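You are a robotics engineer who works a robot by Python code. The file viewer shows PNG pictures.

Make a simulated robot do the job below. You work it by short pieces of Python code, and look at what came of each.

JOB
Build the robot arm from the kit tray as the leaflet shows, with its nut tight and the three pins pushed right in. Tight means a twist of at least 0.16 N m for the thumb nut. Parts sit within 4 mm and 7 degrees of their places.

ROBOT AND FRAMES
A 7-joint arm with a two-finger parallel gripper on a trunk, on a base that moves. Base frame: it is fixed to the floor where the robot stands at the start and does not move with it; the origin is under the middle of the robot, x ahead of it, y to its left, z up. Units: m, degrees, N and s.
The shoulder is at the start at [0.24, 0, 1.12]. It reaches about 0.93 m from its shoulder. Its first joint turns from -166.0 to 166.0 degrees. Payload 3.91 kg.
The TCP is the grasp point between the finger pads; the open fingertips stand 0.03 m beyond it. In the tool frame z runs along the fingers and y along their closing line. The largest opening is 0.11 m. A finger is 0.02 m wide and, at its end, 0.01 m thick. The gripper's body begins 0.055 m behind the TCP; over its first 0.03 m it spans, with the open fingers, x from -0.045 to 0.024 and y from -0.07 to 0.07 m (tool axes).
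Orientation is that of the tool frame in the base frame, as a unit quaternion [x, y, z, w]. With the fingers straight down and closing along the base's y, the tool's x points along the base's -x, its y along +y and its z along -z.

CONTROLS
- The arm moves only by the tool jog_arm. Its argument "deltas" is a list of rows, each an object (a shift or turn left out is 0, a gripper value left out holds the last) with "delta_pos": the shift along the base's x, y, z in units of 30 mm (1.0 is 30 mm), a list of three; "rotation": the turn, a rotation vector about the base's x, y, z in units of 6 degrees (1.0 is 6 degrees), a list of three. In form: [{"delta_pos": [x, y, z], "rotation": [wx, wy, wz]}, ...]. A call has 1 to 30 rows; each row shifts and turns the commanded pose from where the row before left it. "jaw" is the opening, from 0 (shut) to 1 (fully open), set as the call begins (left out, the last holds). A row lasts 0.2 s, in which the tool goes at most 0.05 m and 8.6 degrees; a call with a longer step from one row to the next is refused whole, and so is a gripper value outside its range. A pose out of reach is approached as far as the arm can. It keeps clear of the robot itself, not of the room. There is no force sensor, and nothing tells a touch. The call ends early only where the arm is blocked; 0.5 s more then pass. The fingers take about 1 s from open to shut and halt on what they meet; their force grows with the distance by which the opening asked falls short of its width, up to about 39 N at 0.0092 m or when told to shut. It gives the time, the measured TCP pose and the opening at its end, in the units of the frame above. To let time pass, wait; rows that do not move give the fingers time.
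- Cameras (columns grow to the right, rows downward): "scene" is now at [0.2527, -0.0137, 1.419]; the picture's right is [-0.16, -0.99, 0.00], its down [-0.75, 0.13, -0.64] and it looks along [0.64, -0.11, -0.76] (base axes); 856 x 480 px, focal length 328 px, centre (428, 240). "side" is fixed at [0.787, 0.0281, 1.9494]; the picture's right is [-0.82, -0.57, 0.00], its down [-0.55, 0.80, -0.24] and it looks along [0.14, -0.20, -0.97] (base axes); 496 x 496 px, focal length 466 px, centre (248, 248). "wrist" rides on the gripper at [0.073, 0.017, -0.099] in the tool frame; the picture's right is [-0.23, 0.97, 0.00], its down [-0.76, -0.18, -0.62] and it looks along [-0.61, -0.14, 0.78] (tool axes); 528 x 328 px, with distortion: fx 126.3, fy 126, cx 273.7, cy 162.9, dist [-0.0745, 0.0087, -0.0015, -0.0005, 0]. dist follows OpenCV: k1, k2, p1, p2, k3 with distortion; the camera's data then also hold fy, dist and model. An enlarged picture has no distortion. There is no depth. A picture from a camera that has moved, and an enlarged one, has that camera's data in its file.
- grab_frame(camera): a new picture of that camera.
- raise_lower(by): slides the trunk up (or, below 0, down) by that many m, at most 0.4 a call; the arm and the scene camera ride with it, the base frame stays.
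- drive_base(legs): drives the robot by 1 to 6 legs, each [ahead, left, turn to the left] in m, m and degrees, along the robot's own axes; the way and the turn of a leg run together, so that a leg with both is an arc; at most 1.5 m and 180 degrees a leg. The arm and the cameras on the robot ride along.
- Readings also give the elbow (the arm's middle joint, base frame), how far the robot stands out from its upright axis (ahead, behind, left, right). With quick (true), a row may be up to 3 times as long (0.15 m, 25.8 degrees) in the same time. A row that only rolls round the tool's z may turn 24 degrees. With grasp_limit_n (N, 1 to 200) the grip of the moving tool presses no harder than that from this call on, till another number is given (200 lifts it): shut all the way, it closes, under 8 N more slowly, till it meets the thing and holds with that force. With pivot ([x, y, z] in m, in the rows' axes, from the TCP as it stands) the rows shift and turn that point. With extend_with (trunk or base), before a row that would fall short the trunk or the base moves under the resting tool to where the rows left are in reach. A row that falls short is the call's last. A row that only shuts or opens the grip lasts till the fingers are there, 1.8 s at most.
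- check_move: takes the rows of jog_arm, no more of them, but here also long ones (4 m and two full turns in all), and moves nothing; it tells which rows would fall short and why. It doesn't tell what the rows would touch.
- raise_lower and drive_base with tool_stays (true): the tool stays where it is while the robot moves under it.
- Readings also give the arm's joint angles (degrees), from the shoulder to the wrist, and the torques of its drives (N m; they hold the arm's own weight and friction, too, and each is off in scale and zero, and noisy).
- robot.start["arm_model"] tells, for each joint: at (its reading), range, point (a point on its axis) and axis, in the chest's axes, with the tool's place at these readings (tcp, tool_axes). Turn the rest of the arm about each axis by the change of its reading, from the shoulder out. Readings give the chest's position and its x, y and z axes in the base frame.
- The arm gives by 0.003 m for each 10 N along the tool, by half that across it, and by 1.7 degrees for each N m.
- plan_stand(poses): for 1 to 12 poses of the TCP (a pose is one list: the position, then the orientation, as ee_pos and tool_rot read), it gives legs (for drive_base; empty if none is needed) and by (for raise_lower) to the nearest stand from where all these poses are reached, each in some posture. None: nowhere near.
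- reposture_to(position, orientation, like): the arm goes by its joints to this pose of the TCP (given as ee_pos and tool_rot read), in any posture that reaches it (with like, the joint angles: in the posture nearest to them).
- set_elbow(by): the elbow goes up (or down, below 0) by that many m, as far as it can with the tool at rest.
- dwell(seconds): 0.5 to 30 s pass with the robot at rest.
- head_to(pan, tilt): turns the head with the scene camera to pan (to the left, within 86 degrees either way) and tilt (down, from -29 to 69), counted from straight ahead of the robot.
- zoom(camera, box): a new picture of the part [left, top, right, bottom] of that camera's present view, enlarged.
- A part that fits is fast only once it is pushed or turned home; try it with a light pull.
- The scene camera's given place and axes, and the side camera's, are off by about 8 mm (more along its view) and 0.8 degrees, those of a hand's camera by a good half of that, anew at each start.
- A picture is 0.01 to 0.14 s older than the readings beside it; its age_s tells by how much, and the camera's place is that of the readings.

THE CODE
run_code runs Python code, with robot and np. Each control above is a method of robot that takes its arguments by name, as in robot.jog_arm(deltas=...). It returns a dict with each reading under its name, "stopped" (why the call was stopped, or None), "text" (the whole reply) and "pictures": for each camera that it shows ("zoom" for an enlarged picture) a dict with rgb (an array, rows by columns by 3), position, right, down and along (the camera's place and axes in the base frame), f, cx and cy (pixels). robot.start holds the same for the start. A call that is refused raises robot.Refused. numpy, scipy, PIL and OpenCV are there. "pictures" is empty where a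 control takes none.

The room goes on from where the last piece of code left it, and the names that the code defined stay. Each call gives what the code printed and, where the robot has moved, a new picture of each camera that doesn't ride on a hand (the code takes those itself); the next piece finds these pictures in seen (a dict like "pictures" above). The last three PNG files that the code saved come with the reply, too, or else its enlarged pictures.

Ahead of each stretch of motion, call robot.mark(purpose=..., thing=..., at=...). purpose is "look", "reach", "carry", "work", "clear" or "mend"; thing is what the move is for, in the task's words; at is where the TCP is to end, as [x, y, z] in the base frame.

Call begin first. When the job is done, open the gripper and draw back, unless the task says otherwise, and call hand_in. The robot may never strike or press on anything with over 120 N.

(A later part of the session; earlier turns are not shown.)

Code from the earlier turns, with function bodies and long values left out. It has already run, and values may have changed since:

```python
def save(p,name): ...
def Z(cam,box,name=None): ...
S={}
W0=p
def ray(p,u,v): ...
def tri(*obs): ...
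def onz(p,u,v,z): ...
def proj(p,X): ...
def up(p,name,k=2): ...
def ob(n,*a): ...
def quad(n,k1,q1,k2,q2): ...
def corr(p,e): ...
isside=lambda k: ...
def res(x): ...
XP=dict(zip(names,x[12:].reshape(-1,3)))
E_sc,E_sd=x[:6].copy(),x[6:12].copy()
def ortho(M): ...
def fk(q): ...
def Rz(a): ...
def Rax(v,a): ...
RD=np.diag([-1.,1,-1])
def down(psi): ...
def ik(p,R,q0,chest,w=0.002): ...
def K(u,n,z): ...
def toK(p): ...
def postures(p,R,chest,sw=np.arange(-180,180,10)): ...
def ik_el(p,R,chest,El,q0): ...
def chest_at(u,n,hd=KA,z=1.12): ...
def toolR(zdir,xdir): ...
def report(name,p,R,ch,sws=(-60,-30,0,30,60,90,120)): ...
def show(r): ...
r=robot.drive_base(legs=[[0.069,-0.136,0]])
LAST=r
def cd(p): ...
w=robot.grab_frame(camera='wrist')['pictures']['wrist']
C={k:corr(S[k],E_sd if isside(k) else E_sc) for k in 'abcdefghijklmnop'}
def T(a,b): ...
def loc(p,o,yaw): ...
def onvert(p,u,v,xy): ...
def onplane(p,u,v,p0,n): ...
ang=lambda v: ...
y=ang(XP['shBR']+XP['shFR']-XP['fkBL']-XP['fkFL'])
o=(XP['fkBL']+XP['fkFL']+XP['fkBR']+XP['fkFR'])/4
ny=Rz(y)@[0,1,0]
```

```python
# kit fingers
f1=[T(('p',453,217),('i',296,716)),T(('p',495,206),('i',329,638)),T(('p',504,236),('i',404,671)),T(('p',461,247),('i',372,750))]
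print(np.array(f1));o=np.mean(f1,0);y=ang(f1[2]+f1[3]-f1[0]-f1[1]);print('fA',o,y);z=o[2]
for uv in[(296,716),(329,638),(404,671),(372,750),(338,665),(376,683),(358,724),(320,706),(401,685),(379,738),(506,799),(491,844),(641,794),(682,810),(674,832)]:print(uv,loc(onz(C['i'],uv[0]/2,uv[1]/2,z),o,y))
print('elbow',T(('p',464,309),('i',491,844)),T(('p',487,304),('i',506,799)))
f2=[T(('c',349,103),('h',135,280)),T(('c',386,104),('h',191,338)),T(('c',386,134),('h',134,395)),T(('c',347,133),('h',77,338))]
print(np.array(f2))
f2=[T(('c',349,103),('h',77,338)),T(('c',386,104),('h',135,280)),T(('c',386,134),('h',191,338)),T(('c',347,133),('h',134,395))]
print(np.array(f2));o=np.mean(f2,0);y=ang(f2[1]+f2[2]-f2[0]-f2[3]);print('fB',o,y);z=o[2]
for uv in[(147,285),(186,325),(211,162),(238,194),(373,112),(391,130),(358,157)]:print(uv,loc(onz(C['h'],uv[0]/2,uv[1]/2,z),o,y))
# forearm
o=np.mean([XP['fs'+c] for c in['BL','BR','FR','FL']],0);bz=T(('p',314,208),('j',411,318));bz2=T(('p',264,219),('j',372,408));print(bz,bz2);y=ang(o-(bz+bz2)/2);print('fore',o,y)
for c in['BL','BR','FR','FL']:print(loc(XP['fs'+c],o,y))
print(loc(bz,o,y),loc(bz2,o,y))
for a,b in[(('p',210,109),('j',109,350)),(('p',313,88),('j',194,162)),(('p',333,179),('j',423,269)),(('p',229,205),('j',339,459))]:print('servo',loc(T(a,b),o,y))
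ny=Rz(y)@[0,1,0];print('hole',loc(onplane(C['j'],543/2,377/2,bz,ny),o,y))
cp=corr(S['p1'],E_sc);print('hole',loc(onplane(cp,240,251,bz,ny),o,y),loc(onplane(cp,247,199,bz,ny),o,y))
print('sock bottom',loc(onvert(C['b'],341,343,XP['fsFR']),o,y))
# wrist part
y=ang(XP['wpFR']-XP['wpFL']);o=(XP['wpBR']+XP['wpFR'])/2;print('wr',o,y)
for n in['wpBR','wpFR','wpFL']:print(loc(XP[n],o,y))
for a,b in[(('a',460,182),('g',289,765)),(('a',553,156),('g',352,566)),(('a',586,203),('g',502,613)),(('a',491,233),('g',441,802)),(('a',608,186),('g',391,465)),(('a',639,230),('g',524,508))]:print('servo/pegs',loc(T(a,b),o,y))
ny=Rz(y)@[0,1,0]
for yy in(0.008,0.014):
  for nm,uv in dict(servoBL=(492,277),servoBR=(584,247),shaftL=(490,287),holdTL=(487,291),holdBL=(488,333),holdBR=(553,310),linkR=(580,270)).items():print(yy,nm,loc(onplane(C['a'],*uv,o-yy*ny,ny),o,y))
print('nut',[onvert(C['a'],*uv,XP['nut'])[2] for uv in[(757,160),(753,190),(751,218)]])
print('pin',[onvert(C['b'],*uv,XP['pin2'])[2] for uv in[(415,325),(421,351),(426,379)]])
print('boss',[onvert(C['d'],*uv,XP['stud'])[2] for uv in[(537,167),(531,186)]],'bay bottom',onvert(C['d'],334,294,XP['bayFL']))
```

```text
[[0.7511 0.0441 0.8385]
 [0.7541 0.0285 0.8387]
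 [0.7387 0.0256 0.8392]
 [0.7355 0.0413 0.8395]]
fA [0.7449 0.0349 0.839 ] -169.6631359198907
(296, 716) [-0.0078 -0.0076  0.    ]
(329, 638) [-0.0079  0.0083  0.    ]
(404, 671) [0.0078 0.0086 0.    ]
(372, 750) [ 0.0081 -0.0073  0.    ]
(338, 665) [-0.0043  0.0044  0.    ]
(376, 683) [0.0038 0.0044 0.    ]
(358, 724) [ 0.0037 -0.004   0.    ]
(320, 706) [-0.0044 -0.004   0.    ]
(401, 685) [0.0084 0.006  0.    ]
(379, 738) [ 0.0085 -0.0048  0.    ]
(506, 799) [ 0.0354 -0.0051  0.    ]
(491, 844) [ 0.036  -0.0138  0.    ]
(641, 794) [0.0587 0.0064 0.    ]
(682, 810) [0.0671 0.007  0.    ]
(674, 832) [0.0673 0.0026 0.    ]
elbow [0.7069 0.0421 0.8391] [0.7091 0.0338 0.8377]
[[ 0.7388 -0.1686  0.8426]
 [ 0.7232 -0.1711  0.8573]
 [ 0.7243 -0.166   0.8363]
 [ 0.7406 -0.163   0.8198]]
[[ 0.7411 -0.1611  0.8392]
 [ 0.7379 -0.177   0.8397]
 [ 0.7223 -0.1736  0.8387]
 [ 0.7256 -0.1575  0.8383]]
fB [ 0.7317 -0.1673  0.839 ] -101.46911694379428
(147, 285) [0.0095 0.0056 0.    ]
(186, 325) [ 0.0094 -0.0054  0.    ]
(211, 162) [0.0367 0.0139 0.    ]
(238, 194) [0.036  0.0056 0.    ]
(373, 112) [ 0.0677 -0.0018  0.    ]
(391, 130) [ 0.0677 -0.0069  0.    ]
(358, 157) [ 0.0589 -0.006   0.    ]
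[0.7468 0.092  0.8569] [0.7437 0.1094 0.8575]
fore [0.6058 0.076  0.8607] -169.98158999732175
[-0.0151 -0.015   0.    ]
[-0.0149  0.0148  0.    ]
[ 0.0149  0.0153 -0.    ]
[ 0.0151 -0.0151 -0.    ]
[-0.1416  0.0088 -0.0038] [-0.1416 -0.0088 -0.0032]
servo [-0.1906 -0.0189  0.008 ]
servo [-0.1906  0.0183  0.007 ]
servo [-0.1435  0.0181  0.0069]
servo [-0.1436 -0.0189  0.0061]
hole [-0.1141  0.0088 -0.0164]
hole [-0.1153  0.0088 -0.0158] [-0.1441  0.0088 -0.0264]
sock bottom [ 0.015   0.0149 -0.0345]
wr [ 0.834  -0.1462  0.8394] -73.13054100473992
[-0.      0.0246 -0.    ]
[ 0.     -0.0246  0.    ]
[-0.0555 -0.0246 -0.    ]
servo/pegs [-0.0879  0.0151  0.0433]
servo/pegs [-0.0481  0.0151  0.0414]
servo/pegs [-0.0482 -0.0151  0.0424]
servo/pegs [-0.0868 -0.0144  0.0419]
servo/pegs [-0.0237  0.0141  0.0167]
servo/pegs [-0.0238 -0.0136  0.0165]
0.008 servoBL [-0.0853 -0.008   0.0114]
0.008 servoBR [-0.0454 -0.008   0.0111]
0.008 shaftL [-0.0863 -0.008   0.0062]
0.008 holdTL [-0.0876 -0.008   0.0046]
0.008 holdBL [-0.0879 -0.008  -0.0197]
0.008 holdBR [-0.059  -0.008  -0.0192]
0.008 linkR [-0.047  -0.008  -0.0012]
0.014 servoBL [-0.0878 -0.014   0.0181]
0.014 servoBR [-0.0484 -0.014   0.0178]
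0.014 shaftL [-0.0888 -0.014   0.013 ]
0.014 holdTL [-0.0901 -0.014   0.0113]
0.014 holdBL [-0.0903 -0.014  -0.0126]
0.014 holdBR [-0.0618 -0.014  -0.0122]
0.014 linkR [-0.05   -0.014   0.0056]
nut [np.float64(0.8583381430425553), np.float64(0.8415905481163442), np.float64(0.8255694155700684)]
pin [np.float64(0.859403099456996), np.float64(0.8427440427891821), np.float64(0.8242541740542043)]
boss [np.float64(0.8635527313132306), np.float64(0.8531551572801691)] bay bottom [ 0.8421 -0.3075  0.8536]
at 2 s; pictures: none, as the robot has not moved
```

```python
src=r'''
import numpy as np, cv2
from scipy.spatial.transform import Rotation as Rot
from scipy.ndimage import map_coordinates
from PIL import Image
V={};PR={};IM={};BL={}
def setv(k,v,sig,mean=None):
    V[k]=np.array(v,float);PR[k]=(np.array(v if mean is None else mean,float),np.ones(len(V[k]))*np.array(sig,float))
def rv(v): return cv2.Rodrigues(np.array(v,float))[0]
def eul(a):
    return rv([0,0,a[2]])@rv([0,a[1],0])@rv([a[0],0,0])
def toeul(R):
    return Rot.from_matrix(R).as_euler('xyz')
def orth(M):
    U,_,Vt=np.linalg.svd(M);return U@Vt
class G:
    def __init__(s): s.c=[];s.o=[]
    def seg(s,a,b,n=None,w=1): s.c.append(('s',np.array(a,float),np.array(b,float),w))
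    def loop(s,P,w=1):
        for i in range(len(P)): s.seg(P[i],P[(i+1)%len(P)],w=w)
    def rect(s,x0,x1,y0,y1,z,w=1): s.loop([(x0,y0,z),(x1,y0,z),(x1,y1,z),(x0,y1,z)],w)
    def prism(s,P,z0,z1,top=1,bot=1,vert=1,occ=1):
        if top: s.loop([(x,y,z1) for x,y in P],top)
        if bot: s.loop([(x,y,z0) for x,y in P],bot)
        if vert:
            for x,y in P: s.seg((x,y,z0),(x,y,z1),w=vert)
        if occ: s.o.append((np.array(P,float),z0,z1))
    def box(s,x0,x1,y0,y1,z0,z1,**k): s.prism([(x0,y0),(x1,y0),(x1,y1),(x0,y1)],z0,z1,**k)
    def occ(s,x0,x1,y0,y1,z0,z1): s.box(x0,x1,y0,y1,z0,z1,top=0,bot=0,vert=0)
    def circ(s,c,r,ax='z',w=1): s.c.append(('c',np.array(c,float),(r,ax),w))
    def cyl(s,r,z0,z1,cam,c=(0,0),top=1,bot=1,sil=1,occ=1):
        if top: s.circ((c[0],c[1],z1),r,w=top)
        if bot: s.circ((c[0],c[1],z0),r,w=bot)
        if sil:
            a=np.arctan2(cam[1]-c[1],cam[0]-c[0]);d=np.hypot(cam[1]-c[1],cam[0]-c[0]);b=np.arccos(min(r/max(d,1e-6),1))
            for t in(a+b,a-b): s.seg((c[0]+r*np.cos(t),c[1]+r*np.sin(t),z0),(c[0]+r*np.cos(t),c[1]+r*np.sin(t),z1),w=sil)
        if occ:
            t=np.arange(20)*np.pi/10;s.o.append((np.c_[c[0]+r*np.cos(t),c[1]+r*np.sin(t)],z0,z1))
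    def rbox(s,x0,x1,y0,y1,z0,z1,r,cam,w=1):
        # rounded box: silhouette edges only
        lo=np.array([x0,y0,z0])+r;hi=np.array([x1,y1,z1])-r
        for a in range(3):
            b,c=(a+1)%3,(a+2)%3
            for sb in(-1,1):
                for sc in(-1,1):
                    p=lo.copy();p[b]=hi[b] if sb>0 else lo[b];p[c]=hi[c] if sc>0 else lo[c]
                    v=np.array([cam[b]-p[b],cam[c]-p[c]]);v/=np.linalg.norm(v)
                    for n in(np.array([-v[1],v[0]]),np.array([v[1],-v[0]])):
                        if n[0]*sb>0 and n[1]*sc>0:
                            q=p.copy();q[b]+=r*n[0];q[c]+=r*n[1];q2=q.copy();q2[a]=hi[a];s.seg(q,q2,w=w)
        k=0.45*r;s.occ(x0+k,x1-k,y0+k,y1-k,z0+k,z1-k)
MODELS={}
class D(dict):
    __getattr__=dict.__getitem__
def model(name,fn,sig=0.001,**dims):
    old=dict(zip(MODELS[name][1],V['d:'+name])) if name in MODELS else {}
    MODELS[name]=(fn,list(dims));setv('d:'+name,list(dims.values()),sig)
def dims(name): return D(zip(MODELS[name][1],V['d:'+name]))
def build(name,d,cam):
    g=G();MODELS[name][0](g,D(zip(MODELS[name][1],d)),cam);return g
def samples(g,ns):
    P=[];Tn=[]
    for c,n in zip(g.c,ns):
        if c[0]=='s':
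            t=(np.arange(n)+1.0)/(n+1);P.append(c[1]+t[:,None]*(c[2]-c[1]));d=c[2]-c[1];Tn.append(np.tile(d/(np.linalg.norm(d)+1e-12),(n,1)))
        else:
            t=np.arange(n)*2*np.pi/n;r,ax=c[2];co,si,z=np.cos(t),np.sin(t),0*t
            if ax=='z': P.append(c[1]+r*np.c_[co,si,z]);Tn.append(np.c_[-si,co,z])
            else: P.append(c[1]+r*np.c_[co,z,si]);Tn.append(np.c_[-si,z,co])
    return np.vstack(P),np.vstack(Tn)
def hidden(cam,X,occs,eps=0.00025):
    h=np.zeros(len(X),bool);d=X-cam
    for P,z0,z1 in occs:
        e=np.roll(P,-1,0)-P;n=np.c_[e[:,1],-e[:,0]];n/=np.linalg.norm(n,axis=1)[:,None]
        if n[0]@(P.mean(0)-P[0])>0: n=-n
        A=np.r_[np.c_[n,np.zeros(len(n))],[[0,0,1],[0,0,-1]]];b=np.r_[(n*P).sum(1),z1,-z0]-eps
        den=d@A.T;num=b-A@cam
        with np.errstate(divide='ignore',invalid='ignore'): t=num/den
        t0=np.where(den<0,t,-1e9).max(1);t1=np.where(den>0,t,1e9).min(1)
        h|=(np.maximum(t0,0)<np.minimum(t1,1))
    return h
MOUNT={}
def toolpose(im,v=V):
    p,R=im['tool'];e=v[im['shot']];return p+R@e[:3],R@rv(e[3:])
def campose(im,v=V):
    e=v['E:'+im['cam']]
    if im['cam']=='wrist':
        p,R=toolpose(im,v);p,R=p+R@MOUNT['p'],R@MOUNT['R']
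    else:
        p,R=im['p'],im['R']
        if im.get('cs'):
            s=v[im['cs']];p,R=p+s[:3],rv(s[3:])@R
    return p+R@e[:3],R@rv(e[3:])
def posemat(key,v=V):
    a=v[key];return a[:3],eul(a[3:])
def partpose(im,key,v=V):
    # key: 'w:..' world pose, 't:..' pose in the tool frame, or a tuple (key, fixed offset p, R)
    if isinstance(key,tuple):
        p,R=partpose(im,key[0],v);return p+R@key[1],R@key[2]
    if key=='tool': return toolpose(im,v)
    p,R=posemat(key,v)
    if key[0]=='t':
        tp,tR=toolpose(im,v);return tp+tR@p,tR@R
    return p,R
def keyvars(im,key):
    while isinstance(key,tuple): key=key[0]
    ks=['E:'+im['cam']]
    if im.get('cs'): ks.append(im['cs'])
    if im['cam']=='wrist' or key[0]=='t': ks.append(im['shot'])
    if key!='tool': ks.append(key)
    return ks
def pix(im,Xc): return np.c_[im['cx']+im['f']*Xc[:,0]/Xc[:,2],im['cy']+im['f']*Xc[:,1]/Xc[:,2]]
def tocam(im,key,v=V):
    cp,cR=campose(im,v);p,R=partpose(im,key,v);return cR.T@(p-cp),cR.T@R
def cal(im):
    p,R=campose(im);return dict(position=p,right=R[:,0],down=R[:,1],along=R[:,2],f=im['f'],cx=im['cx'],cy=im['cy'],rgb=im['rgb'])
def visible(im,inst,step=7):
    name,key=im['parts'][inst];t,R=tocam(im,key);cam=-R.T@t;d=V['d:'+name];g=build(name,d,cam)
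    if not g.c: return None
    dist=max(np.linalg.norm(t),0.05);ns=[];wc=[]
    for c in g.c:
        L=np.linalg.norm(c[2]-c[1]) if c[0]=='s' else 2*np.pi*c[2][0]
        n=int(np.clip(L*im['f']/dist/step,3 if c[0]=='s' else 12,30 if c[0]=='s' else 90));ns.append(n)
        wc.append(np.full(n,c[3]*min(1,np.sqrt((6 if c[0]=='s' else 24)/n))))
    X,Tn=samples(g,ns);w=np.concatenate(wc);cid=np.repeat(np.arange(len(ns)),ns)
    Xc=X@R.T+t;uv=pix(im,Xc);H,W=im['rgb'].shape[:2]
    ok=(Xc[:,2]>0.02)&(uv[:,0]>6)&(uv[:,0]<W-6)&(uv[:,1]>6)&(uv[:,1]<H-6)
    if not ok.any(): return None
    for n2,k2 in im['parts'].values():
        t2,R2=tocam(im,k2);c2=-R2.T@t2;g2=g if (n2==name and k2 is key) else build(n2,V['d:'+n2],c2)
        i=np.where(ok)[0]
        if len(i)==0: return None
        ok[i[hidden(c2,(Xc[i]-t2)@R2,g2.o)]]=False
    for m in im.get('mask',[]):
        ok&=~((uv[:,0]>m[0])&(uv[:,0]<m[2])&(uv[:,1]>m[1])&(uv[:,1]<m[3]))
    tg=pix(im,(X+1e-4*Tn)@R.T+t)-uv;ln=np.linalg.norm(tg,axis=1);ok&=ln>0.25*1e-4*im['f']/np.abs(Xc[:,2]);tg/=ln[:,None]+1e-12
    if not ok.any(): return None
    Jd=np.zeros((len(d),ok.sum(),3))
    for k in range(len(d)):
        dd=d.copy();dd[k]+=1e-6;g3=build(name,dd,cam)
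        if len(g3.c)==len(g.c): Jd[k]=(samples(g3,ns)[0][ok]-X[ok])/1e-6
    return dict(X=X[ok],uv=uv[ok],tg=tg[ok],w=w[ok],Jd=Jd,d0=d.copy(),cid=cid[ok],name=name,key=key)
def assoc(iname,R=6,only=None,thr=1.5):
    im=IM[iname]
    if 'sm' not in im: im['sm']=cv2.GaussianBlur(im['rgb'].astype(np.float32),(0,0),im.get('blur',0.8))
    for inst in im['parts']:
        if only is not None and inst not in only: continue
        BL.pop((iname,inst),None)
        if inst in im.get('skip',()): continue
        b=visible(im,inst)
        if b is None: continue
        n=np.c_[-b['tg'][:,1],b['tg'][:,0]];s=np.arange(-R-1,R+1.01,0.5)
        prof=0
        for a in(-2,-1,0,1,2):
            P=b['uv'][:,None]+n[:,None]*s[None,:,None]+a*b['tg'][:,None]-0.5
            prof=prof+np.stack([map_coordinates(im['sm'][...,c],[P[...,1],P[...,0]],order=1,mode='nearest') for c in range(3)],-1)/5
        g=np.linalg.norm(prof[:,2:]-prof[:,:-2],axis=2);s=s[1:-1]
        # pool the profiles along each edge, so that a whole line votes
        gp=g.copy()
        for c in np.unique(b['cid']):
            i=np.where(b['cid']==c)[0]
            for j in range(len(i)): gp[i[j]]=0.5*g[i[j]]+0.5*np.median(g[i[max(0,j-3):j+4]],0)
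        pk=np.zeros_like(g,bool);pk[:,1:-1]=(g[:,1:-1]>=g[:,:-2])&(g[:,1:-1]>g[:,2:])
        sc=np.where(pk,gp*np.exp(-0.5*(s/(0.7*R))**2),0);j=np.clip(sc.argmax(1),1,len(s)-2);i=np.arange(len(j))
        a0,a1,a2=g[i,j-1],g[i,j],g[i,j+1];off=s[j]+0.5*np.clip(0.5*(a0-a2)/(a0-2*a1+a2-1e-9),-1,1)
        ok=(sc.max(1)>0)&(a1>thr)
        if ok.sum()<3: continue
        b['q']=b['uv']+n*off[:,None];b['n']=n;b['w']=b['w']*np.clip(a1/8,0.15,1)**0.75/im.get('sig',1.0)
        for k in('X','uv','tg','w','cid','q','n'): b[k]=b[k][ok]
        b['Jd']=b['Jd'][:,ok];BL[(iname,inst)]=b
def bres(im,b,v):
    t,R=tocam(im,b['key'],v);X=b['X']
    if len(b['d0']): X=X+np.tensordot(v['d:'+b['name']]-b['d0'],b['Jd'],1)
    return ((pix(im,X@R.T+t)-b['q'])*b['n']).sum(1)
EXTRA={}
def solve(free=None,imgs=None,iters=4,c=1.0,cov=False):
    blocks=[(k,b) for k,b in BL.items() if imgs is None or k[0] in imgs]
    used=set()
    for k,b in blocks: used|=set(keyvars(IM[k[0]],b['key'])+['d:'+b['name']])
    for ks,fn in EXTRA.values():
        if imgs is None or used&set(ks): used|=set(ks)
    keys=[k for k in V if k in used and len(V[k]) and(free is None or (free(k) if callable(free) else k in free))]
    ix={};n=0
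    for k in keys: ix[k]=np.arange(n,n+len(V[k]));n+=len(V[k])
    def jac(fn,ks):
        r=fn(V);J=[]
        for k in ks:
            old=V[k]
            for j in range(len(old)):
                x=old.copy();x[j]+=1e-6;V[k]=x;J.append((fn(V)-r)/1e-6)
            V[k]=old
        return r,np.array(J).T
    for it in range(iters):
        H=np.zeros((n,n));g=np.zeros(n)
        for k in keys:
            m,s=PR[k];H[ix[k],ix[k]]+=1/s**2;g[ix[k]]+=(V[k]-m)/s**2
        for k,b in blocks:
            im=IM[k[0]];ks=[q for q in dict.fromkeys(keyvars(im,b['key'])+['d:'+b['name']]) if q in ix]
            if not ks: continue
            r,J=jac(lambda v:bres(im,b,v),ks);w=b['w']**2/(1+(r/(c*im.get('sig',1.0)))**2);i=np.concatenate([ix[q] for q in ks])
            H[np.ix_(i,i)]+=J.T@(J*w[:,None]);g[i]+=J.T@(w*r)
        for ks,fn in EXTRA.values():
            ks=[q for q in ks if q in ix]
            if not ks: continue
            r,J=jac(fn,ks);i=np.concatenate([ix[q] for q in ks]);H[np.ix_(i,i)]+=J.T@J;g[i]+=J.T@r
        dx=-np.linalg.solve(H,g)
        for k in keys: V[k]=V[k]+dx[ix[k]]
    if cov:
        Cv=np.sqrt(np.diag(np.linalg.inv(H)));return {k:Cv[ix[k]] for k in keys}
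def stats(imgs=None):
    for iname in(imgs or IM):
        o=[]
        for (a,inst),b in BL.items():
            if a==iname:
                r=bres(IM[a],b,V);o.append('%s %d %.2f'%(inst,len(r),np.median(np.abs(r))))
        print(iname,'|',' | '.join(o))
def overlay(iname,fn=None,k=2,crop=None,pts=True):
    im=IM[iname];a=cv2.resize(np.ascontiguousarray(im['rgb']),None,fx=k,fy=k,interpolation=cv2.INTER_CUBIC)
    for inst in im['parts']:
        b=visible(im,inst,4)
        if b is None: continue
        for u,t in zip(b['uv'],b['tg']):
            cv2.line(a,tuple(((u*k-0.5-t*1.2)*16).round().astype(int).tolist()),tuple(((u*k-0.5+t*1.2)*16).round().astype(int).tolist()),(255,255,0) if inst not in im.get('skip',()) else (255,0,255),1,cv2.LINE_AA,4)
    if crop: a=a[crop[1]*k:crop[3]*k,crop[0]*k:crop[2]*k]
    if fn: Image.fromarray(a).save(fn)
    return a
'''
open('ef.py','w').write(src);exec(src)
def m_bat(g,d,cam):
    g.box(-d.a,d.a,-d.b,d.b,0,d.h,bot=0.5,vert=0.7)
model('bat',m_bat,a=0.0178,b=0.0289,h=0.027)
def m_cov(g,d,cam): g.box(-d.a,d.a,-d.b,d.b,0,d.h,bot=0.7)
model('cov',m_cov,a=0.0237,b=0.0349,h=0.032)
def m_base(g,d,cam):
    g.box(d.bx-d.a,d.bx+d.a,-d.b,d.b,0,d.h);g.rect(d.bx-d.a+d.t,d.bx+d.a-d.t,-d.b+d.t,d.b-d.t,d.h,0.5)
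    g.box(-d.s,d.s,-d.s,d.s,0,d.sh,top=0.4);g.cyl(d.r,d.sh+0.004,d.top,cam,bot=0,top=0.6)
    g.rbox(d.x0,d.x1,-d.w,d.w,-d.th,0,0.005,cam,0.4)
model('base',m_base,bx=-0.0977,a=0.0205,b=0.0317,h=0.012,t=0.0022,s=0.0078,sh=0.008,r=0.0035,top=0.025,x0=-0.139,x1=0.057,w=0.065,th=0.033)
PR['d:base'][1][-4:]=0.004
def m_disc(g,d,cam):
    g.rect(-d.s,d.s,-d.s,d.s,d.t);g.box(d.x-d.a,d.x+d.a,-d.b,d.b,d.t,d.h,bot=0.6);g.rect(d.x-d.ia,d.x+d.ia,-d.ib,d.ib,d.h)
    for s in(-1,1): g.circ((d.x,s*d.b,d.hz),d.hr,'y',0.7)
    g.cyl(d.R,0.001,d.t-0.001,cam,top=0.3,bot=0.3,sil=0,occ=0);g.cyl(d.R-0.0005,0.001,d.t,cam,top=0,bot=0,sil=0)
model('disc',m_disc,s=0.0083,t=0.012,x=0.0328,a=0.015,b=0.015,h=0.042,ia=0.0124,ib=0.009,hz=0.0288,hr=0.0037,R=0.058)
def m_post(g,d,cam):
    for s in(-1,1):
        y0,y1=sorted((s*d.ib,s*d.b));g.box(-d.a,d.a,y0,y1,d.z1,d.h,bot=0);g.circ((0,s*d.b,d.hz),d.hr,'y')
    g.seg((d.a,-d.b,d.z1),(d.L,-d.b,d.z1));g.seg((d.a,d.b,d.z1),(d.L,d.b,d.z1));g.seg((d.L,-d.b,d.z1),(d.L,d.b,d.z1))
    g.box(-d.a,d.L,-d.b,d.b,d.z0,d.z1,top=0)
    g.rbox(-d.sa,d.sa,-d.sb,d.sb,d.s0,d.s1,0.002,cam,0.7)
    g.box(-d.pa,d.pa,-d.pb,d.pb,0.022,d.z0,top=0,bot=0)
model('post',m_post,a=0.0177,b=0.0149,ib=0.0094,h=0.1506,z1=0.1242,z0=0.1168,L=0.0634,hz=0.1362,hr=0.0038,sa=0.0145,sb=0.0125,s0=0.054,s1=0.102,pa=0.012,pb=0.0086)
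def m_fore(g,d,cam):
    g.box(d.x-d.a,d.x+d.a,-d.b,d.b,0,d.h,bot=0.6);g.rect(d.x-d.ia,d.x+d.ia,-d.ib,d.ib,d.h)
    for s in(-1,1):
        g.circ((d.x,s*d.b,d.hz2),d.hr,'y',0.7);g.circ((0,s*d.w,d.hz),d.hr,'y')
        for z in(d.z0,d.z1): g.seg((d.s1,s*d.w,z),(d.x-d.a,s*d.w,z))
    g.occ(d.s1,d.x-d.a,-d.w,d.w,d.z0,d.z1);g.rbox(d.s0,d.s1,-d.sb,d.sb,0,d.sh,0.0025,cam,0.7)
model('fore',m_fore,x=0.115,a=0.015,b=0.015,h=0.0355,ia=0.0124,ib=0.009,hz2=0.022,hr=0.0037,w=0.0088,hz=0.0195,z0=0.008,z1=0.032,s0=-0.0765,s1=-0.027,sb=0.0195,sh=0.044)
def m_wr(g,d,cam):
    g.box(d.x0,d.x1,-d.b,d.b,d.z0,d.z1);g.rbox(-d.sa+d.sx,d.sa+d.sx,-d.sb,d.sb,d.s0,d.s1,0.002,cam,0.7)
    for s in(-1,1): g.box(d.px-d.p,d.px+d.p,s*d.py-d.p,s*d.py+d.p,d.z1,d.ph,top=0.4,bot=0.7)
    g.occ(-0.015,0.015,-0.012,0.012,0,0.022)
model('wr',m_wr,x0=0.0205,x1=0.076,b=0.0246,z0=0.009,z1=0.0144,sa=0.0205,sx=0.008,sb=0.0155,s0=0.032,s1=0.058,px=0.0522,py=0.0139,p=0.0036,ph=0.028)
def mk_fin(s):
    def f(g,d,cam):
        g.box(-d.a,d.a,-d.a,d.a,0,d.h,bot=0.6);g.rect(-d.i,d.i,-d.i,d.i,d.h)
        g.prism([(d.a,s*d.y0),(d.xe,s*d.ye),(d.xe,s*d.yi),(d.a,-s*d.y0)],d.z0,d.z1,top=0,bot=0,vert=0)
        g.prism([(d.xe,s*d.ye),(d.xt,s*d.yt),(d.xt,s*d.yp),(d.xp,s*d.yp),(d.xe,s*d.yi)],d.z0,d.z1,top=0,bot=0,vert=0)
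        for z,w in((d.z1,1),(d.z0,0.5)):
            for L in([(d.a,d.y0),(d.xe,d.ye),(d.xt,d.yt),(d.xt,d.yp)],[(d.a,-d.y0),(d.xe,d.yi),(d.xp,d.yp)]):
                for a,b in zip(L,L[1:]): g.seg((a[0],s*a[1],z),(b[0],s*b[1],z),w=w)
    return f
for nm,s in(('fA',-1),('fB',1)): model(nm,mk_fin(s),a=0.008,i=0.0041,h=0.014,y0=0.0055,xe=0.036,ye=0.0138,yi=0.0053,xt=0.0675,yt=-0.0022,yp=-0.0066,xp=0.0588,z0=0.001,z1=0.013)
def m_pin(g,d,cam):
    g.cyl(d.r,d.z0,d.h,cam,top=0,bot=0.5);g.circ((0,0,d.h-0.0005),d.r-0.0003,w=0.7)
model('pin',m_pin,r=0.0098,z0=0.034,h=0.0507)
def m_nut(g,d,cam):
    g.cyl(d.r,d.z0,d.h,cam,top=0,bot=0.4);g.circ((0,0,d.h-0.001),d.r-0.0005,w=0.7);g.cyl(d.r2,0,d.z0,cam,top=0,bot=0.7)
model('nut',m_nut,r=0.0158,z0=0.033,h=0.0495,r2=0.0088)
def mk_grip(w):
    def f(g,d,cam):
        for s in(-1,1):
            y0,y1=sorted((s*(w/2-0.0003),s*(w/2+0.0135)));g.occ(-0.0108,0.0108,y0,y1,-0.06,0.0305)
        g.occ(-0.026,0.026,-0.068,0.068,-0.12,-0.054);g.occ(-0.046,0.046,-0.046,0.046,-0.26,-0.085);g.occ(0.05,0.1,-0.01,0.04,-0.14,-0.105)
    return f
def m_leaf(g,d,cam): g.occ(-0.115,0.303,-0.003,0.003,-0.3,0.001)
model('leaf',m_leaf)
def gripm(w):
    n='grip%.1f'%(w*1000)
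    if n not in MODELS: model(n,mk_grip(w))
    return n
ZT=0.825
def wpose(k,p,yaw,sz=0.02): setv(k,[*p,0,0,np.radians(yaw)],[0.05,0.05,sz,1e-4,1e-4,0.3])
cen=lambda n:np.mean([XP[n+c] for c in['BL','BR','FR','FL']],0)
yq=lambda n:ang(XP[n+'BL']+XP[n+'BR']-XP[n+'FL']-XP[n+'FR'])
wpose('w:bat',[*cen('bat')[:2],ZT],yq('bat'));wpose('w:cov',[*cen('cov')[:2],ZT],yq('cov'));wpose('w:disc',[*cen('dh')[:2],ZT],16.18)
wpose('w:base',[*XP['stud'][:2],0.8536],-77.5);wpose('w:post',[0.7835,0.0217,ZT],-73.25)
wpose('w:fore',np.array([0.6058,0.076,ZT])+Rz(-169.98)@[-0.115,0,0],-169.98);wpose('w:wr',np.array([0.834,-0.1462,ZT])+Rz(-73.13)@[-0.076,0,0],-73.13)
wpose('w:fA',[0.7449,0.0349,ZT],-169.66);wpose('w:fB',[0.7317,-0.1673,ZT],-101.5);wpose('w:nut',[*XP['nut'][:2],ZT],0)
for i in'123': wpose('w:pin'+i,[*XP['pin'+i][:2],ZT],0)
setv('w:leaf',[*K(0,-0.134,1.0864),np.radians(-29.7),0,np.radians(-77.0)],1e-4)
NOW={k:(k.rstrip('123'),'w:'+k) for k in['bat','cov','disc','base','post','fore','wr','fA','fB','nut','pin1','pin2','pin3','leaf']}
TRAYP=['w:'+k for k in['bat','cov','disc','post','fore','wr','fA','fB','nut','pin1','pin2','pin3']]
for k in TRAYP[1:]: EXTRA['z'+k]=([k,'w:bat'],lambda v,k=k:np.array([(v[k][2]-v['w:bat'][2])/0.00005]))
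setv('E:scene',E_sc,[0.008,0.008,0.012,0.014,0.014,0.014],np.zeros(6));setv('E:side',E_sd,[0.008,0.008,0.012,0.014,0.014,0.014],np.zeros(6));setv('E:wrist',np.zeros(6),[0.005,0.005,0.007,0.008,0.008,0.008])
camR=lambda p:orth(np.c_[p['right'],p['down'],p['along']])
MOUNT['R']=RD.T@camR(W0);MOUNT['p']=np.array([0.073,0.017,-0.099])
def tool_from(p):
    R=camR(p)@MOUNT['R'].T;return p['position']-R@MOUNT['p'],R
SH={}
def newshot(n,tool,width):
    SH[n]=(tool,width);setv('s:'+n,np.zeros(6),[0.0006]*3+[0.002]*3)
def addim(name,p,cam,shot,cs=None,sig=1.0,parts=None,**k):
    tool,w=SH[shot];P=dict(NOW if parts is None else parts);P['grip']=(gripm(w),'tool')
    IM[name]=dict(rgb=np.asarray(p['rgb']),f=p['f'],cx=p['cx'],cy=p['cy'],p=np.array(p['position']),R=camR(p),cam=cam,shot='s:'+shot,tool=tool,cs=cs,parts=P,sig=sig,**k)
newshot('0',tool_from(W0),0.11);newshot('1',tool_from(w),0.11)
for c in('cs0','cs1'): setv(c,np.zeros(6),[0.0005]*3+[0.001]*3)
for k in'abcdp': addim(k,S[k],'scene','0','cs0')
for k in['a1','b1','c1','d1','p1']: addim(k,S[k],'scene','1','cs1')
for k in'ghijklmn': addim(k,S[k],'side','0')
import time;t=time.time()
for R_ in(7,4,3):
    for k in IM: assoc(k,R_)
    solve(c=R_/4)
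print(time.time()-t);stats()
for k in V:
    if k[0] in'Ewc': print(k,V[k][:3],np.degrees(V[k][3:]))
for m in MODELS: print(m,{k:round(v*1000,2) for k,v in dims(m).items()})
overlay('a1','s1.png');overlay('d','s2.png');overlay('p1','s3.png')
```

```text
22.319701433181763
a | disc 168 0.20 | post 300 0.14 | fore 56 0.18 | wr 205 0.35 | fA 65 0.33 | fB 86 0.20 | nut 52 0.19
b | bat 101 0.63 | disc 114 1.03 | fore 213 0.23 | fA 59 0.23 | pin1 35 0.39 | pin2 34 0.24 | pin3 33 0.36
c | bat 129 0.58 | cov 150 0.21 | disc 251 0.32 | wr 36 0.23 | fB 111 0.13 | pin3 25 0.34
d | base 324 0.16 | nut 42 0.20
p | bat 16 0.39 | disc 254 0.30 | post 68 0.31 | fore 169 0.27 | wr 66 0.41 | fA 132 0.29
a1 | disc 126 0.21 | post 294 0.18 | wr 217 0.33 | fA 19 0.17 | fB 66 0.19 | nut 56 0.22
b1 | bat 88 0.34 | disc 50 1.72 | fore 176 0.21 | pin1 36 0.71 | pin2 36 0.45 | pin3 36 0.31
c1 | bat 118 0.41 | cov 171 0.14 | disc 287 0.43 | fB 121 0.17 | pin3 32 0.21
d1 | base 320 0.24 | nut 56 0.26
p1 | bat 23 0.20 | disc 277 0.37 | post 43 0.23 | fore 131 0.24 | wr 23 0.37 | fA 130 0.28
g | disc 50 0.25 | post 33 0.11 | wr 191 0.36 | fB 29 0.31 | nut 17 0.51
h | bat 39 1.27 | cov 117 0.16 | disc 32 0.19 | fB 109 0.33
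i | disc 240 0.17 | post 155 0.14 | fore 25 0.58 | wr 16 0.65 | fA 113 0.34
j | disc 14 0.07 | fore 152 0.17 | fA 111 0.36
k | disc 16 0.22 | fore 127 0.19 | fA 27 0.37 | pin1 25 0.44 | pin2 26 0.44 | pin3 26 0.33
l | bat 93 1.00 | cov 40 0.19 | disc 187 0.20 | fA 10 0.25 | pin3 10 0.53
m | base 345 0.22
n | base 345 0.25
w:bat [ 0.6088 -0.0948  0.8258] [ 0.0001  0.     10.6989]
w:cov [ 0.664  -0.2121  0.8258] [ 0.0002 -0.0001 18.5623]
w:disc [ 0.7031 -0.0582  0.8258] [ 0.0003 -0.0002 15.5608]
w:base [ 0.9    -0.4145  0.8544] [ -0.0004  -0.0001 -77.354 ]
w:post [0.7845 0.023  0.8258] [ -0.      -0.0007 -73.0891]
w:fore [0.7196 0.0975 0.8258] [   0.0001    0.0002 -169.921 ]
w:wr [ 0.8134 -0.0719  0.8258] [  0.       0.0002 -73.3485]
w:fA [0.7464 0.0361 0.8258] [  -0.0001   -0.0001 -169.4012]
w:fB [ 0.733  -0.1667  0.8258] [  -0.       -0.     -101.6539]
w:nut [ 0.8461 -0.1801  0.8258] [ 0.0001 -0.      0.1787]
w:pin1 [0.5655 0.0762 0.8258] [0.     0.     0.7599]
w:pin2 [0.5785 0.0332 0.8258] [ 0.      0.     -2.1402]
w:pin3 [ 0.5914 -0.0097  0.8258] [-0.     0.    -6.644]
w:leaf [ 0.768  -0.4444  1.0864] [-29.7   0.  -77. ]
E:scene [-0.0047  0.0013  0.0188] [ 0.1255  0.3483 -0.8649]
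E:side [ 0.0069 -0.0017 -0.0118] [ 0.5615  0.3857 -0.1057]
E:wrist [0. 0. 0.] [0. 0. 0.]
cs0 [ 0.0001 -0.0001 -0.0001] [-0.0052 -0.0064  0.003 ]
cs1 [-0.0001  0.0002  0.0001] [ 0.001   0.0065 -0.0007]
bat {'a': np.float64(17.75), 'b': np.float64(28.83), 'h': np.float64(27.17)}
cov {'a': np.float64(23.99), 'b': np.float64(34.97), 'h': np.float64(32.73)}
base {'bx': np.float64(-97.45), 'a': np.float64(20.74), 'b': np.float64(31.91), 'h': np.float64(11.78), 't': np.float64(1.92), 's': np.float64(7.75), 'sh': np.float64(7.55), 'r': np.float64(3.4), 'top': np.float64(25.38), 'x0': np.float64(-138.93), 'x1': np.float64(59.75), 'w': np.float64(64.58), 'th': np.float64(29.59)}
disc {'s': np.float64(8.3), 't': np.float64(11.77), 'x': np.float64(32.87), 'a': np.float64(15.18), 'b': np.float64(15.3), 'h': np.float64(41.51), 'ia': np.float64(12.22), 'ib': np.float64(9.21), 'hz': np.float64(28.78), 'hr': np.float64(3.88), 'R': np.float64(57.73)}
post {'a': np.float64(17.95), 'b': np.float64(15.35), 'ib': np.float64(9.19), 'h': np.float64(149.88), 'z1': np.float64(123.74), 'z0': np.float64(117.09), 'L': np.float64(63.76), 'hz': np.float64(136.42), 'hr': np.float64(4.13), 'sa': np.float64(13.88), 'sb': np.float64(14.31), 's0': np.float64(54.57), 's1': np.float64(101.92), 'pa': np.float64(11.91), 'pb': np.float64(9.05)}
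fore {'x': np.float64(114.59), 'a': np.float64(15.22), 'b': np.float64(15.15), 'h': np.float64(35.05), 'ia': np.float64(12.23), 'ib': np.float64(9.17), 'hz2': np.float64(22.36), 'hr': np.float64(4.06), 'w': np.float64(8.91), 'hz': np.float64(19.73), 'z0': np.float64(10.03), 'z1': np.float64(31.03), 's0': np.float64(-77.32), 's1': np.float64(-28.02), 'sb': np.float64(19.73), 'sh': np.float64(43.41)}
wr {'x0': np.float64(19.63), 'x1': np.float64(76.3), 'b': np.float64(24.88), 'z0': np.float64(10.1), 'z1': np.float64(15.05), 'sa': np.float64(20.69), 'sx': np.float64(8.14), 'sb': np.float64(15.75), 's0': np.float64(32.12), 's1': np.float64(57.17), 'px': np.float64(52.62), 'py': np.float64(14.05), 'p': np.float64(3.87), 'ph': np.float64(27.8)}
fA {'a': np.float64(8.1), 'i': np.float64(4.28), 'h': np.float64(13.49), 'y0': np.float64(5.58), 'xe': np.float64(36.3), 'ye': np.float64(14.34), 'yi': np.float64(5.67), 'xt': np.float64(67.55), 'yt': np.float64(-1.7), 'yp': np.float64(-6.12), 'xp': np.float64(59.05), 'z0': np.float64(-0.15), 'z1': np.float64(13.24)}
fB {'a': np.float64(8.17), 'i': np.float64(4.34), 'h': np.float64(13.78), 'y0': np.float64(5.65), 'xe': np.float64(35.98), 'ye': np.float64(14.57), 'yi': np.float64(5.8), 'xt': np.float64(67.64), 'yt': np.float64(-1.59), 'yp': np.float64(-5.94), 'xp': np.float64(59.13), 'z0': np.float64(0.21), 'z1': np.float64(13.66)}
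pin {'r': np.float64(9.32), 'z0': np.float64(36.03), 'h': np.float64(49.36)}
nut {'r': np.float64(16.27), 'z0': np.float64(33.38), 'h': np.float64(49.5), 'r2': np.float64(8.75)}
leaf {}
grip110.0 {}
at 2 s; pictures: s1.png, s2.png, s3.png
```

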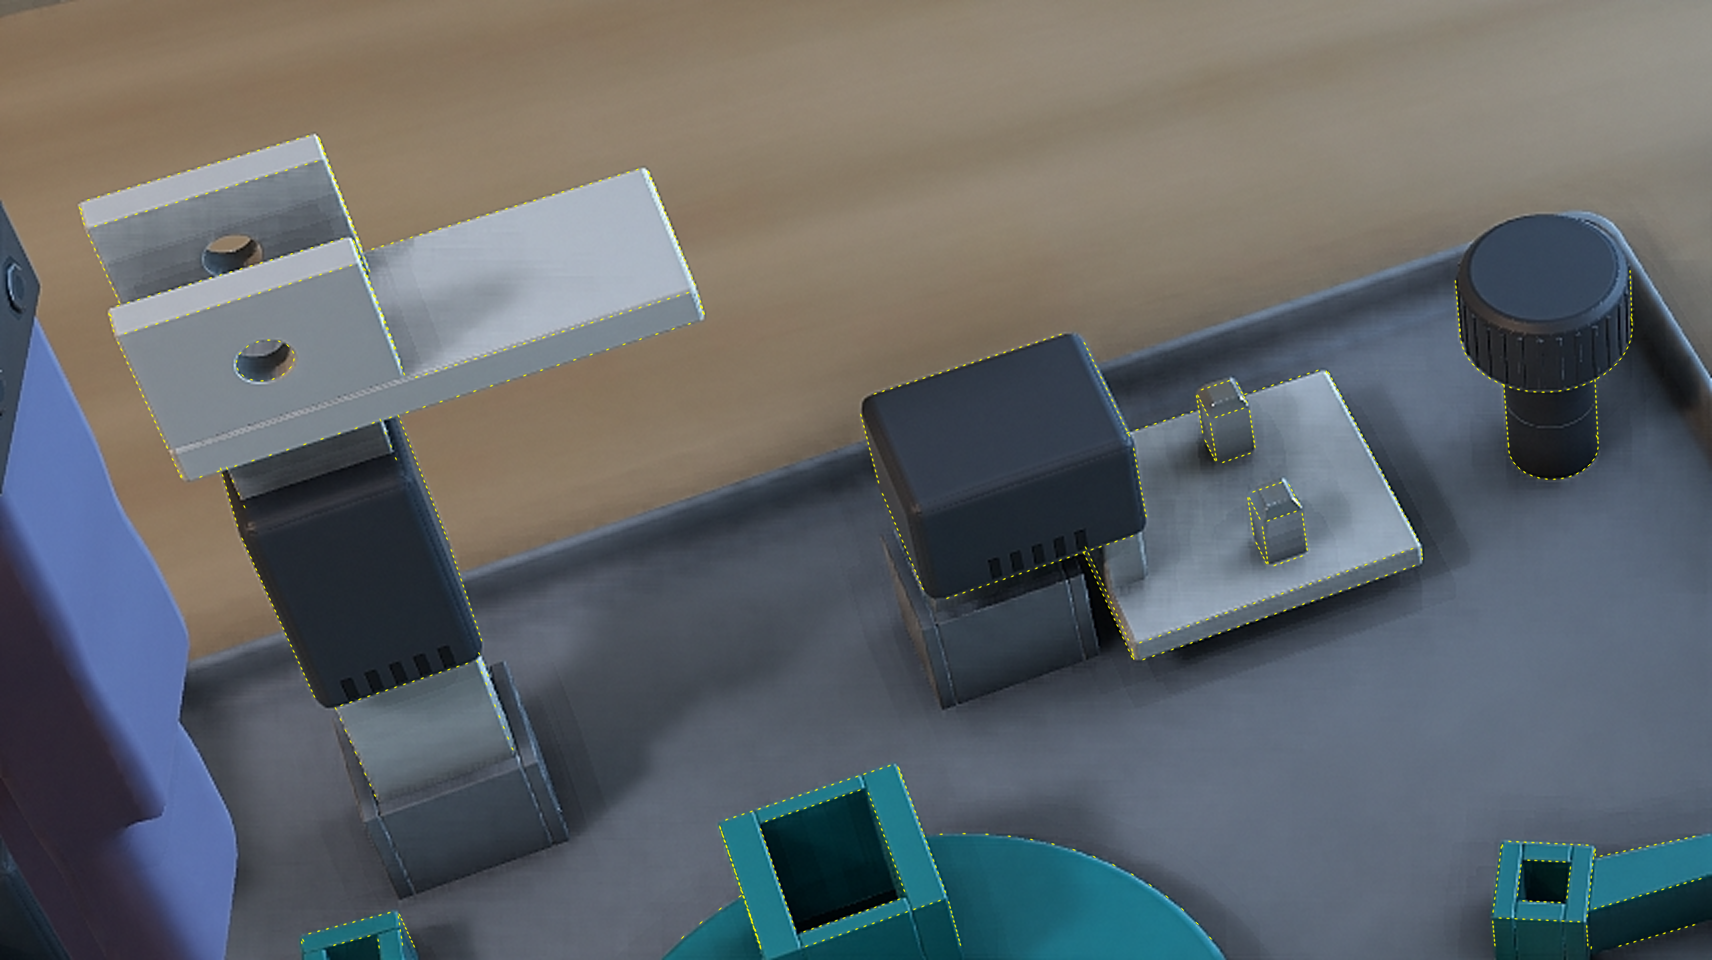

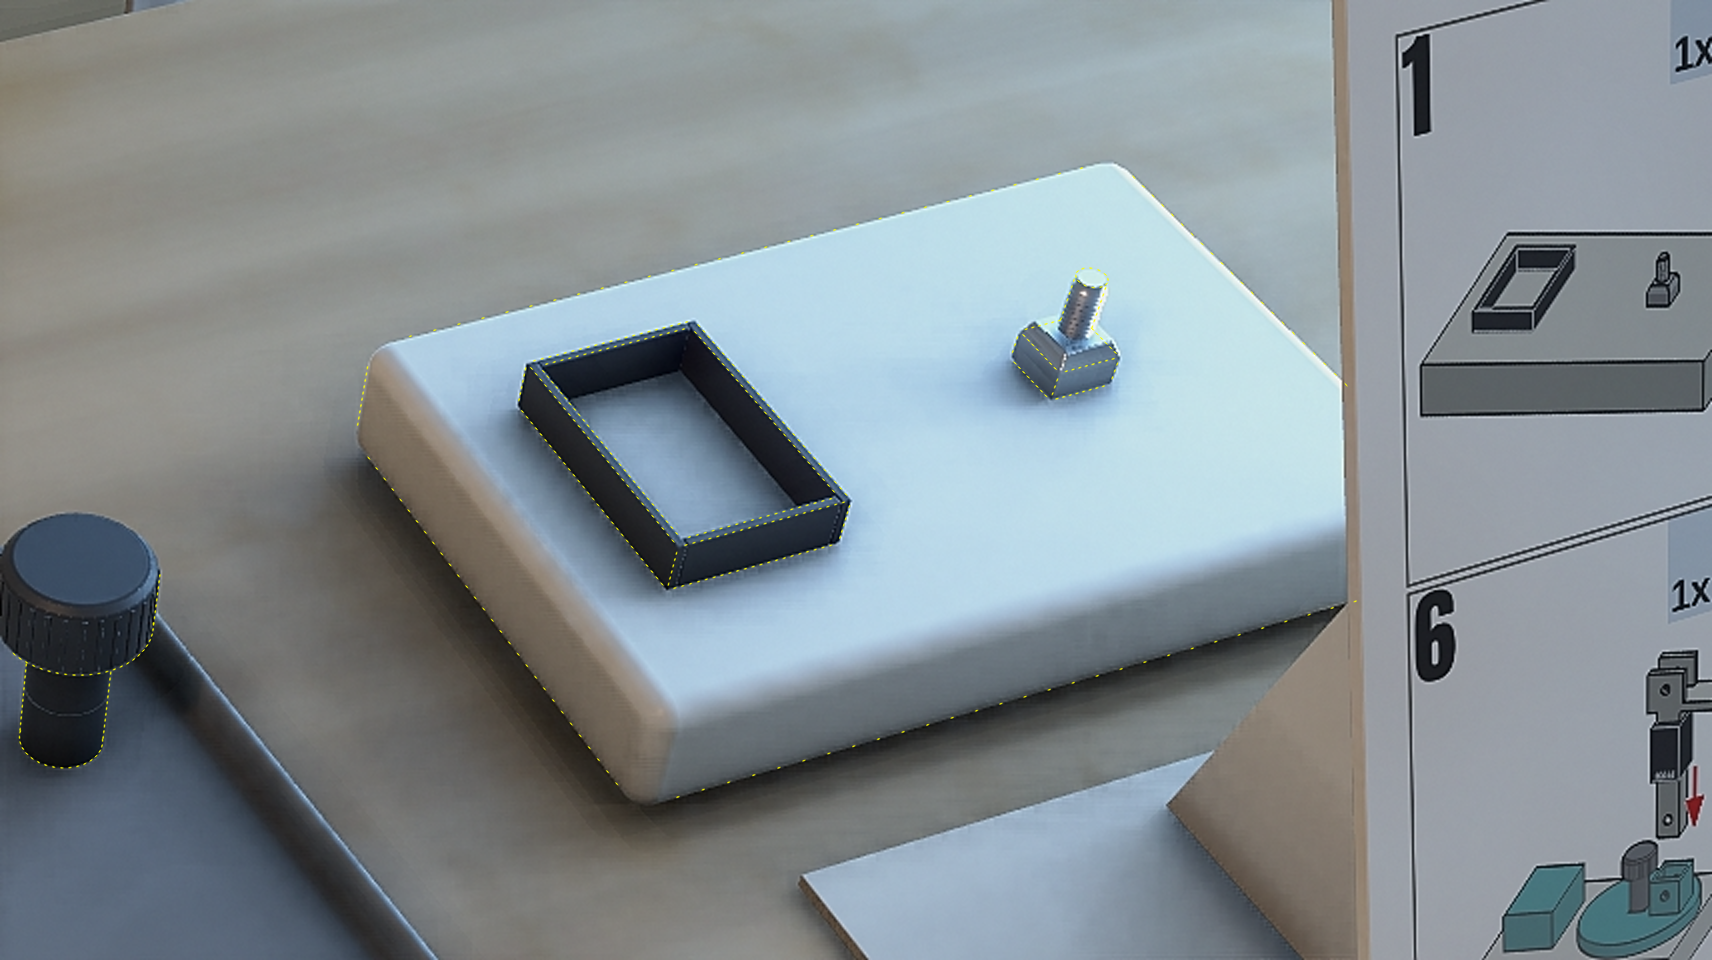

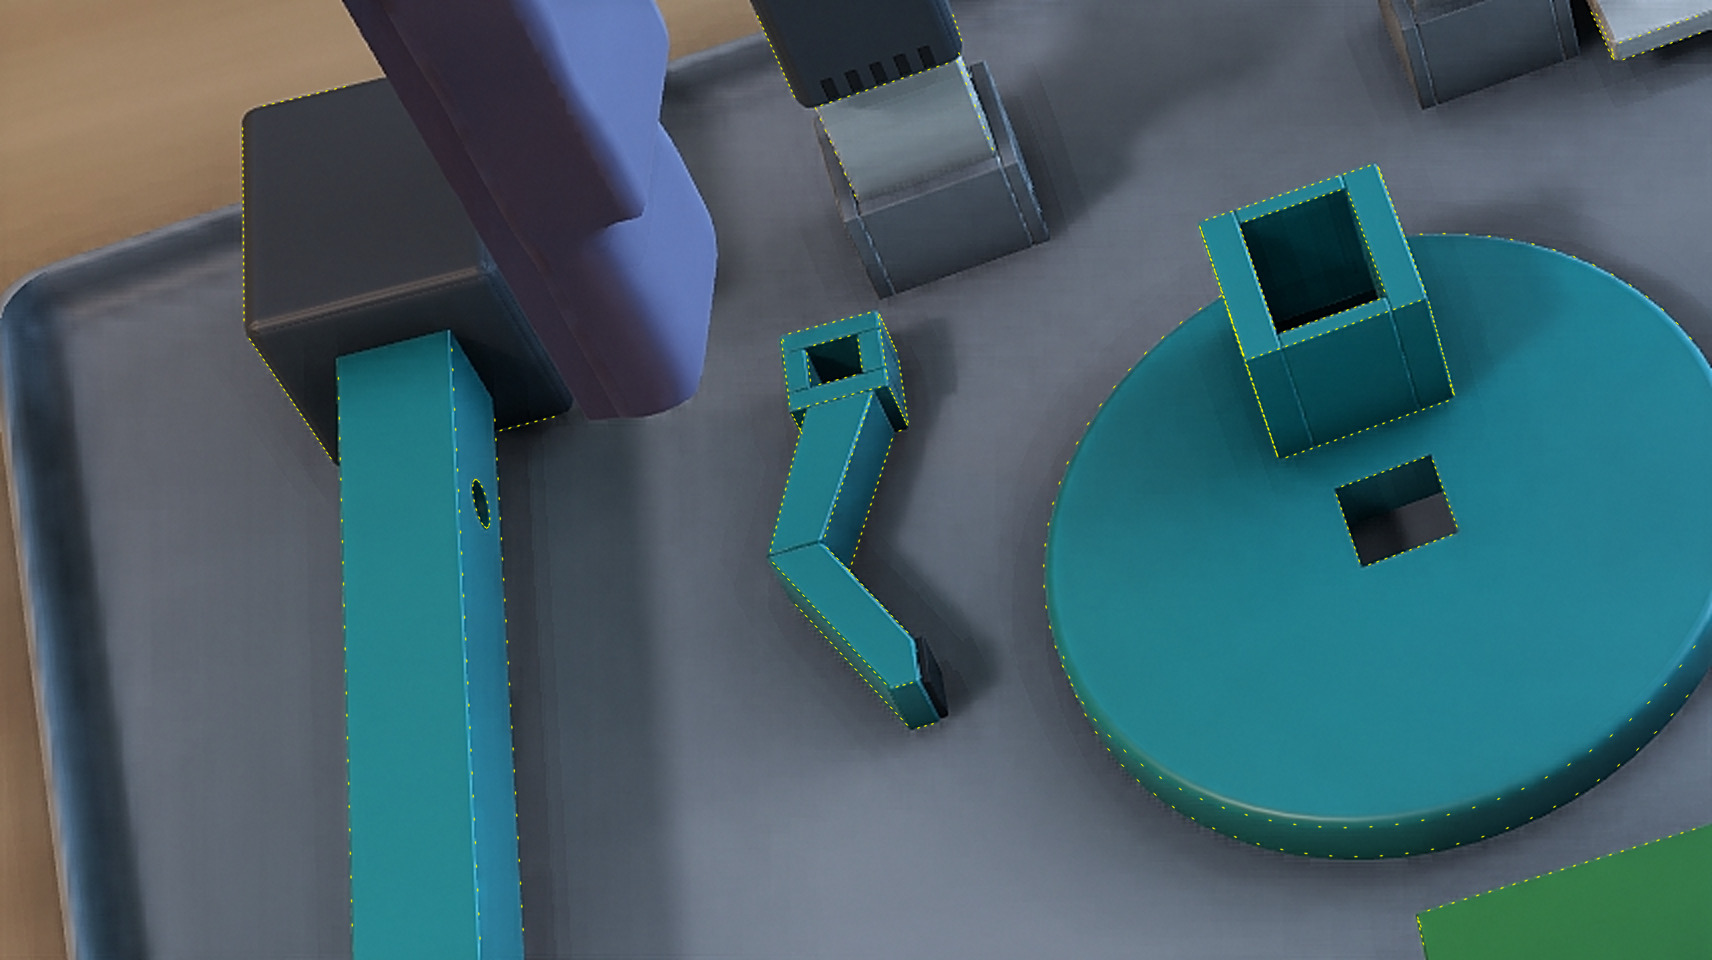

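```python
S['w2']=Z('wrist',[175,140,263,195]);S['w3']=Z('wrist',[295,120,383,175]);S['g1']=Z('scene',[100,225,242,305],'s3.png');S['g2']=Z('scene',[190,205,332,285])
a=np.hstack([S['w2']['rgb'],S['w3']['rgb']]);Image.fromarray(cv2.resize(a,None,fx=1.5,fy=1.5,interpolation=cv2.INTER_CUBIC)).save('s1.png')
save(S['g2'],'s2.png')
```

```text
at 2 s; pictures: s3.png, s1.png, s2.png
```

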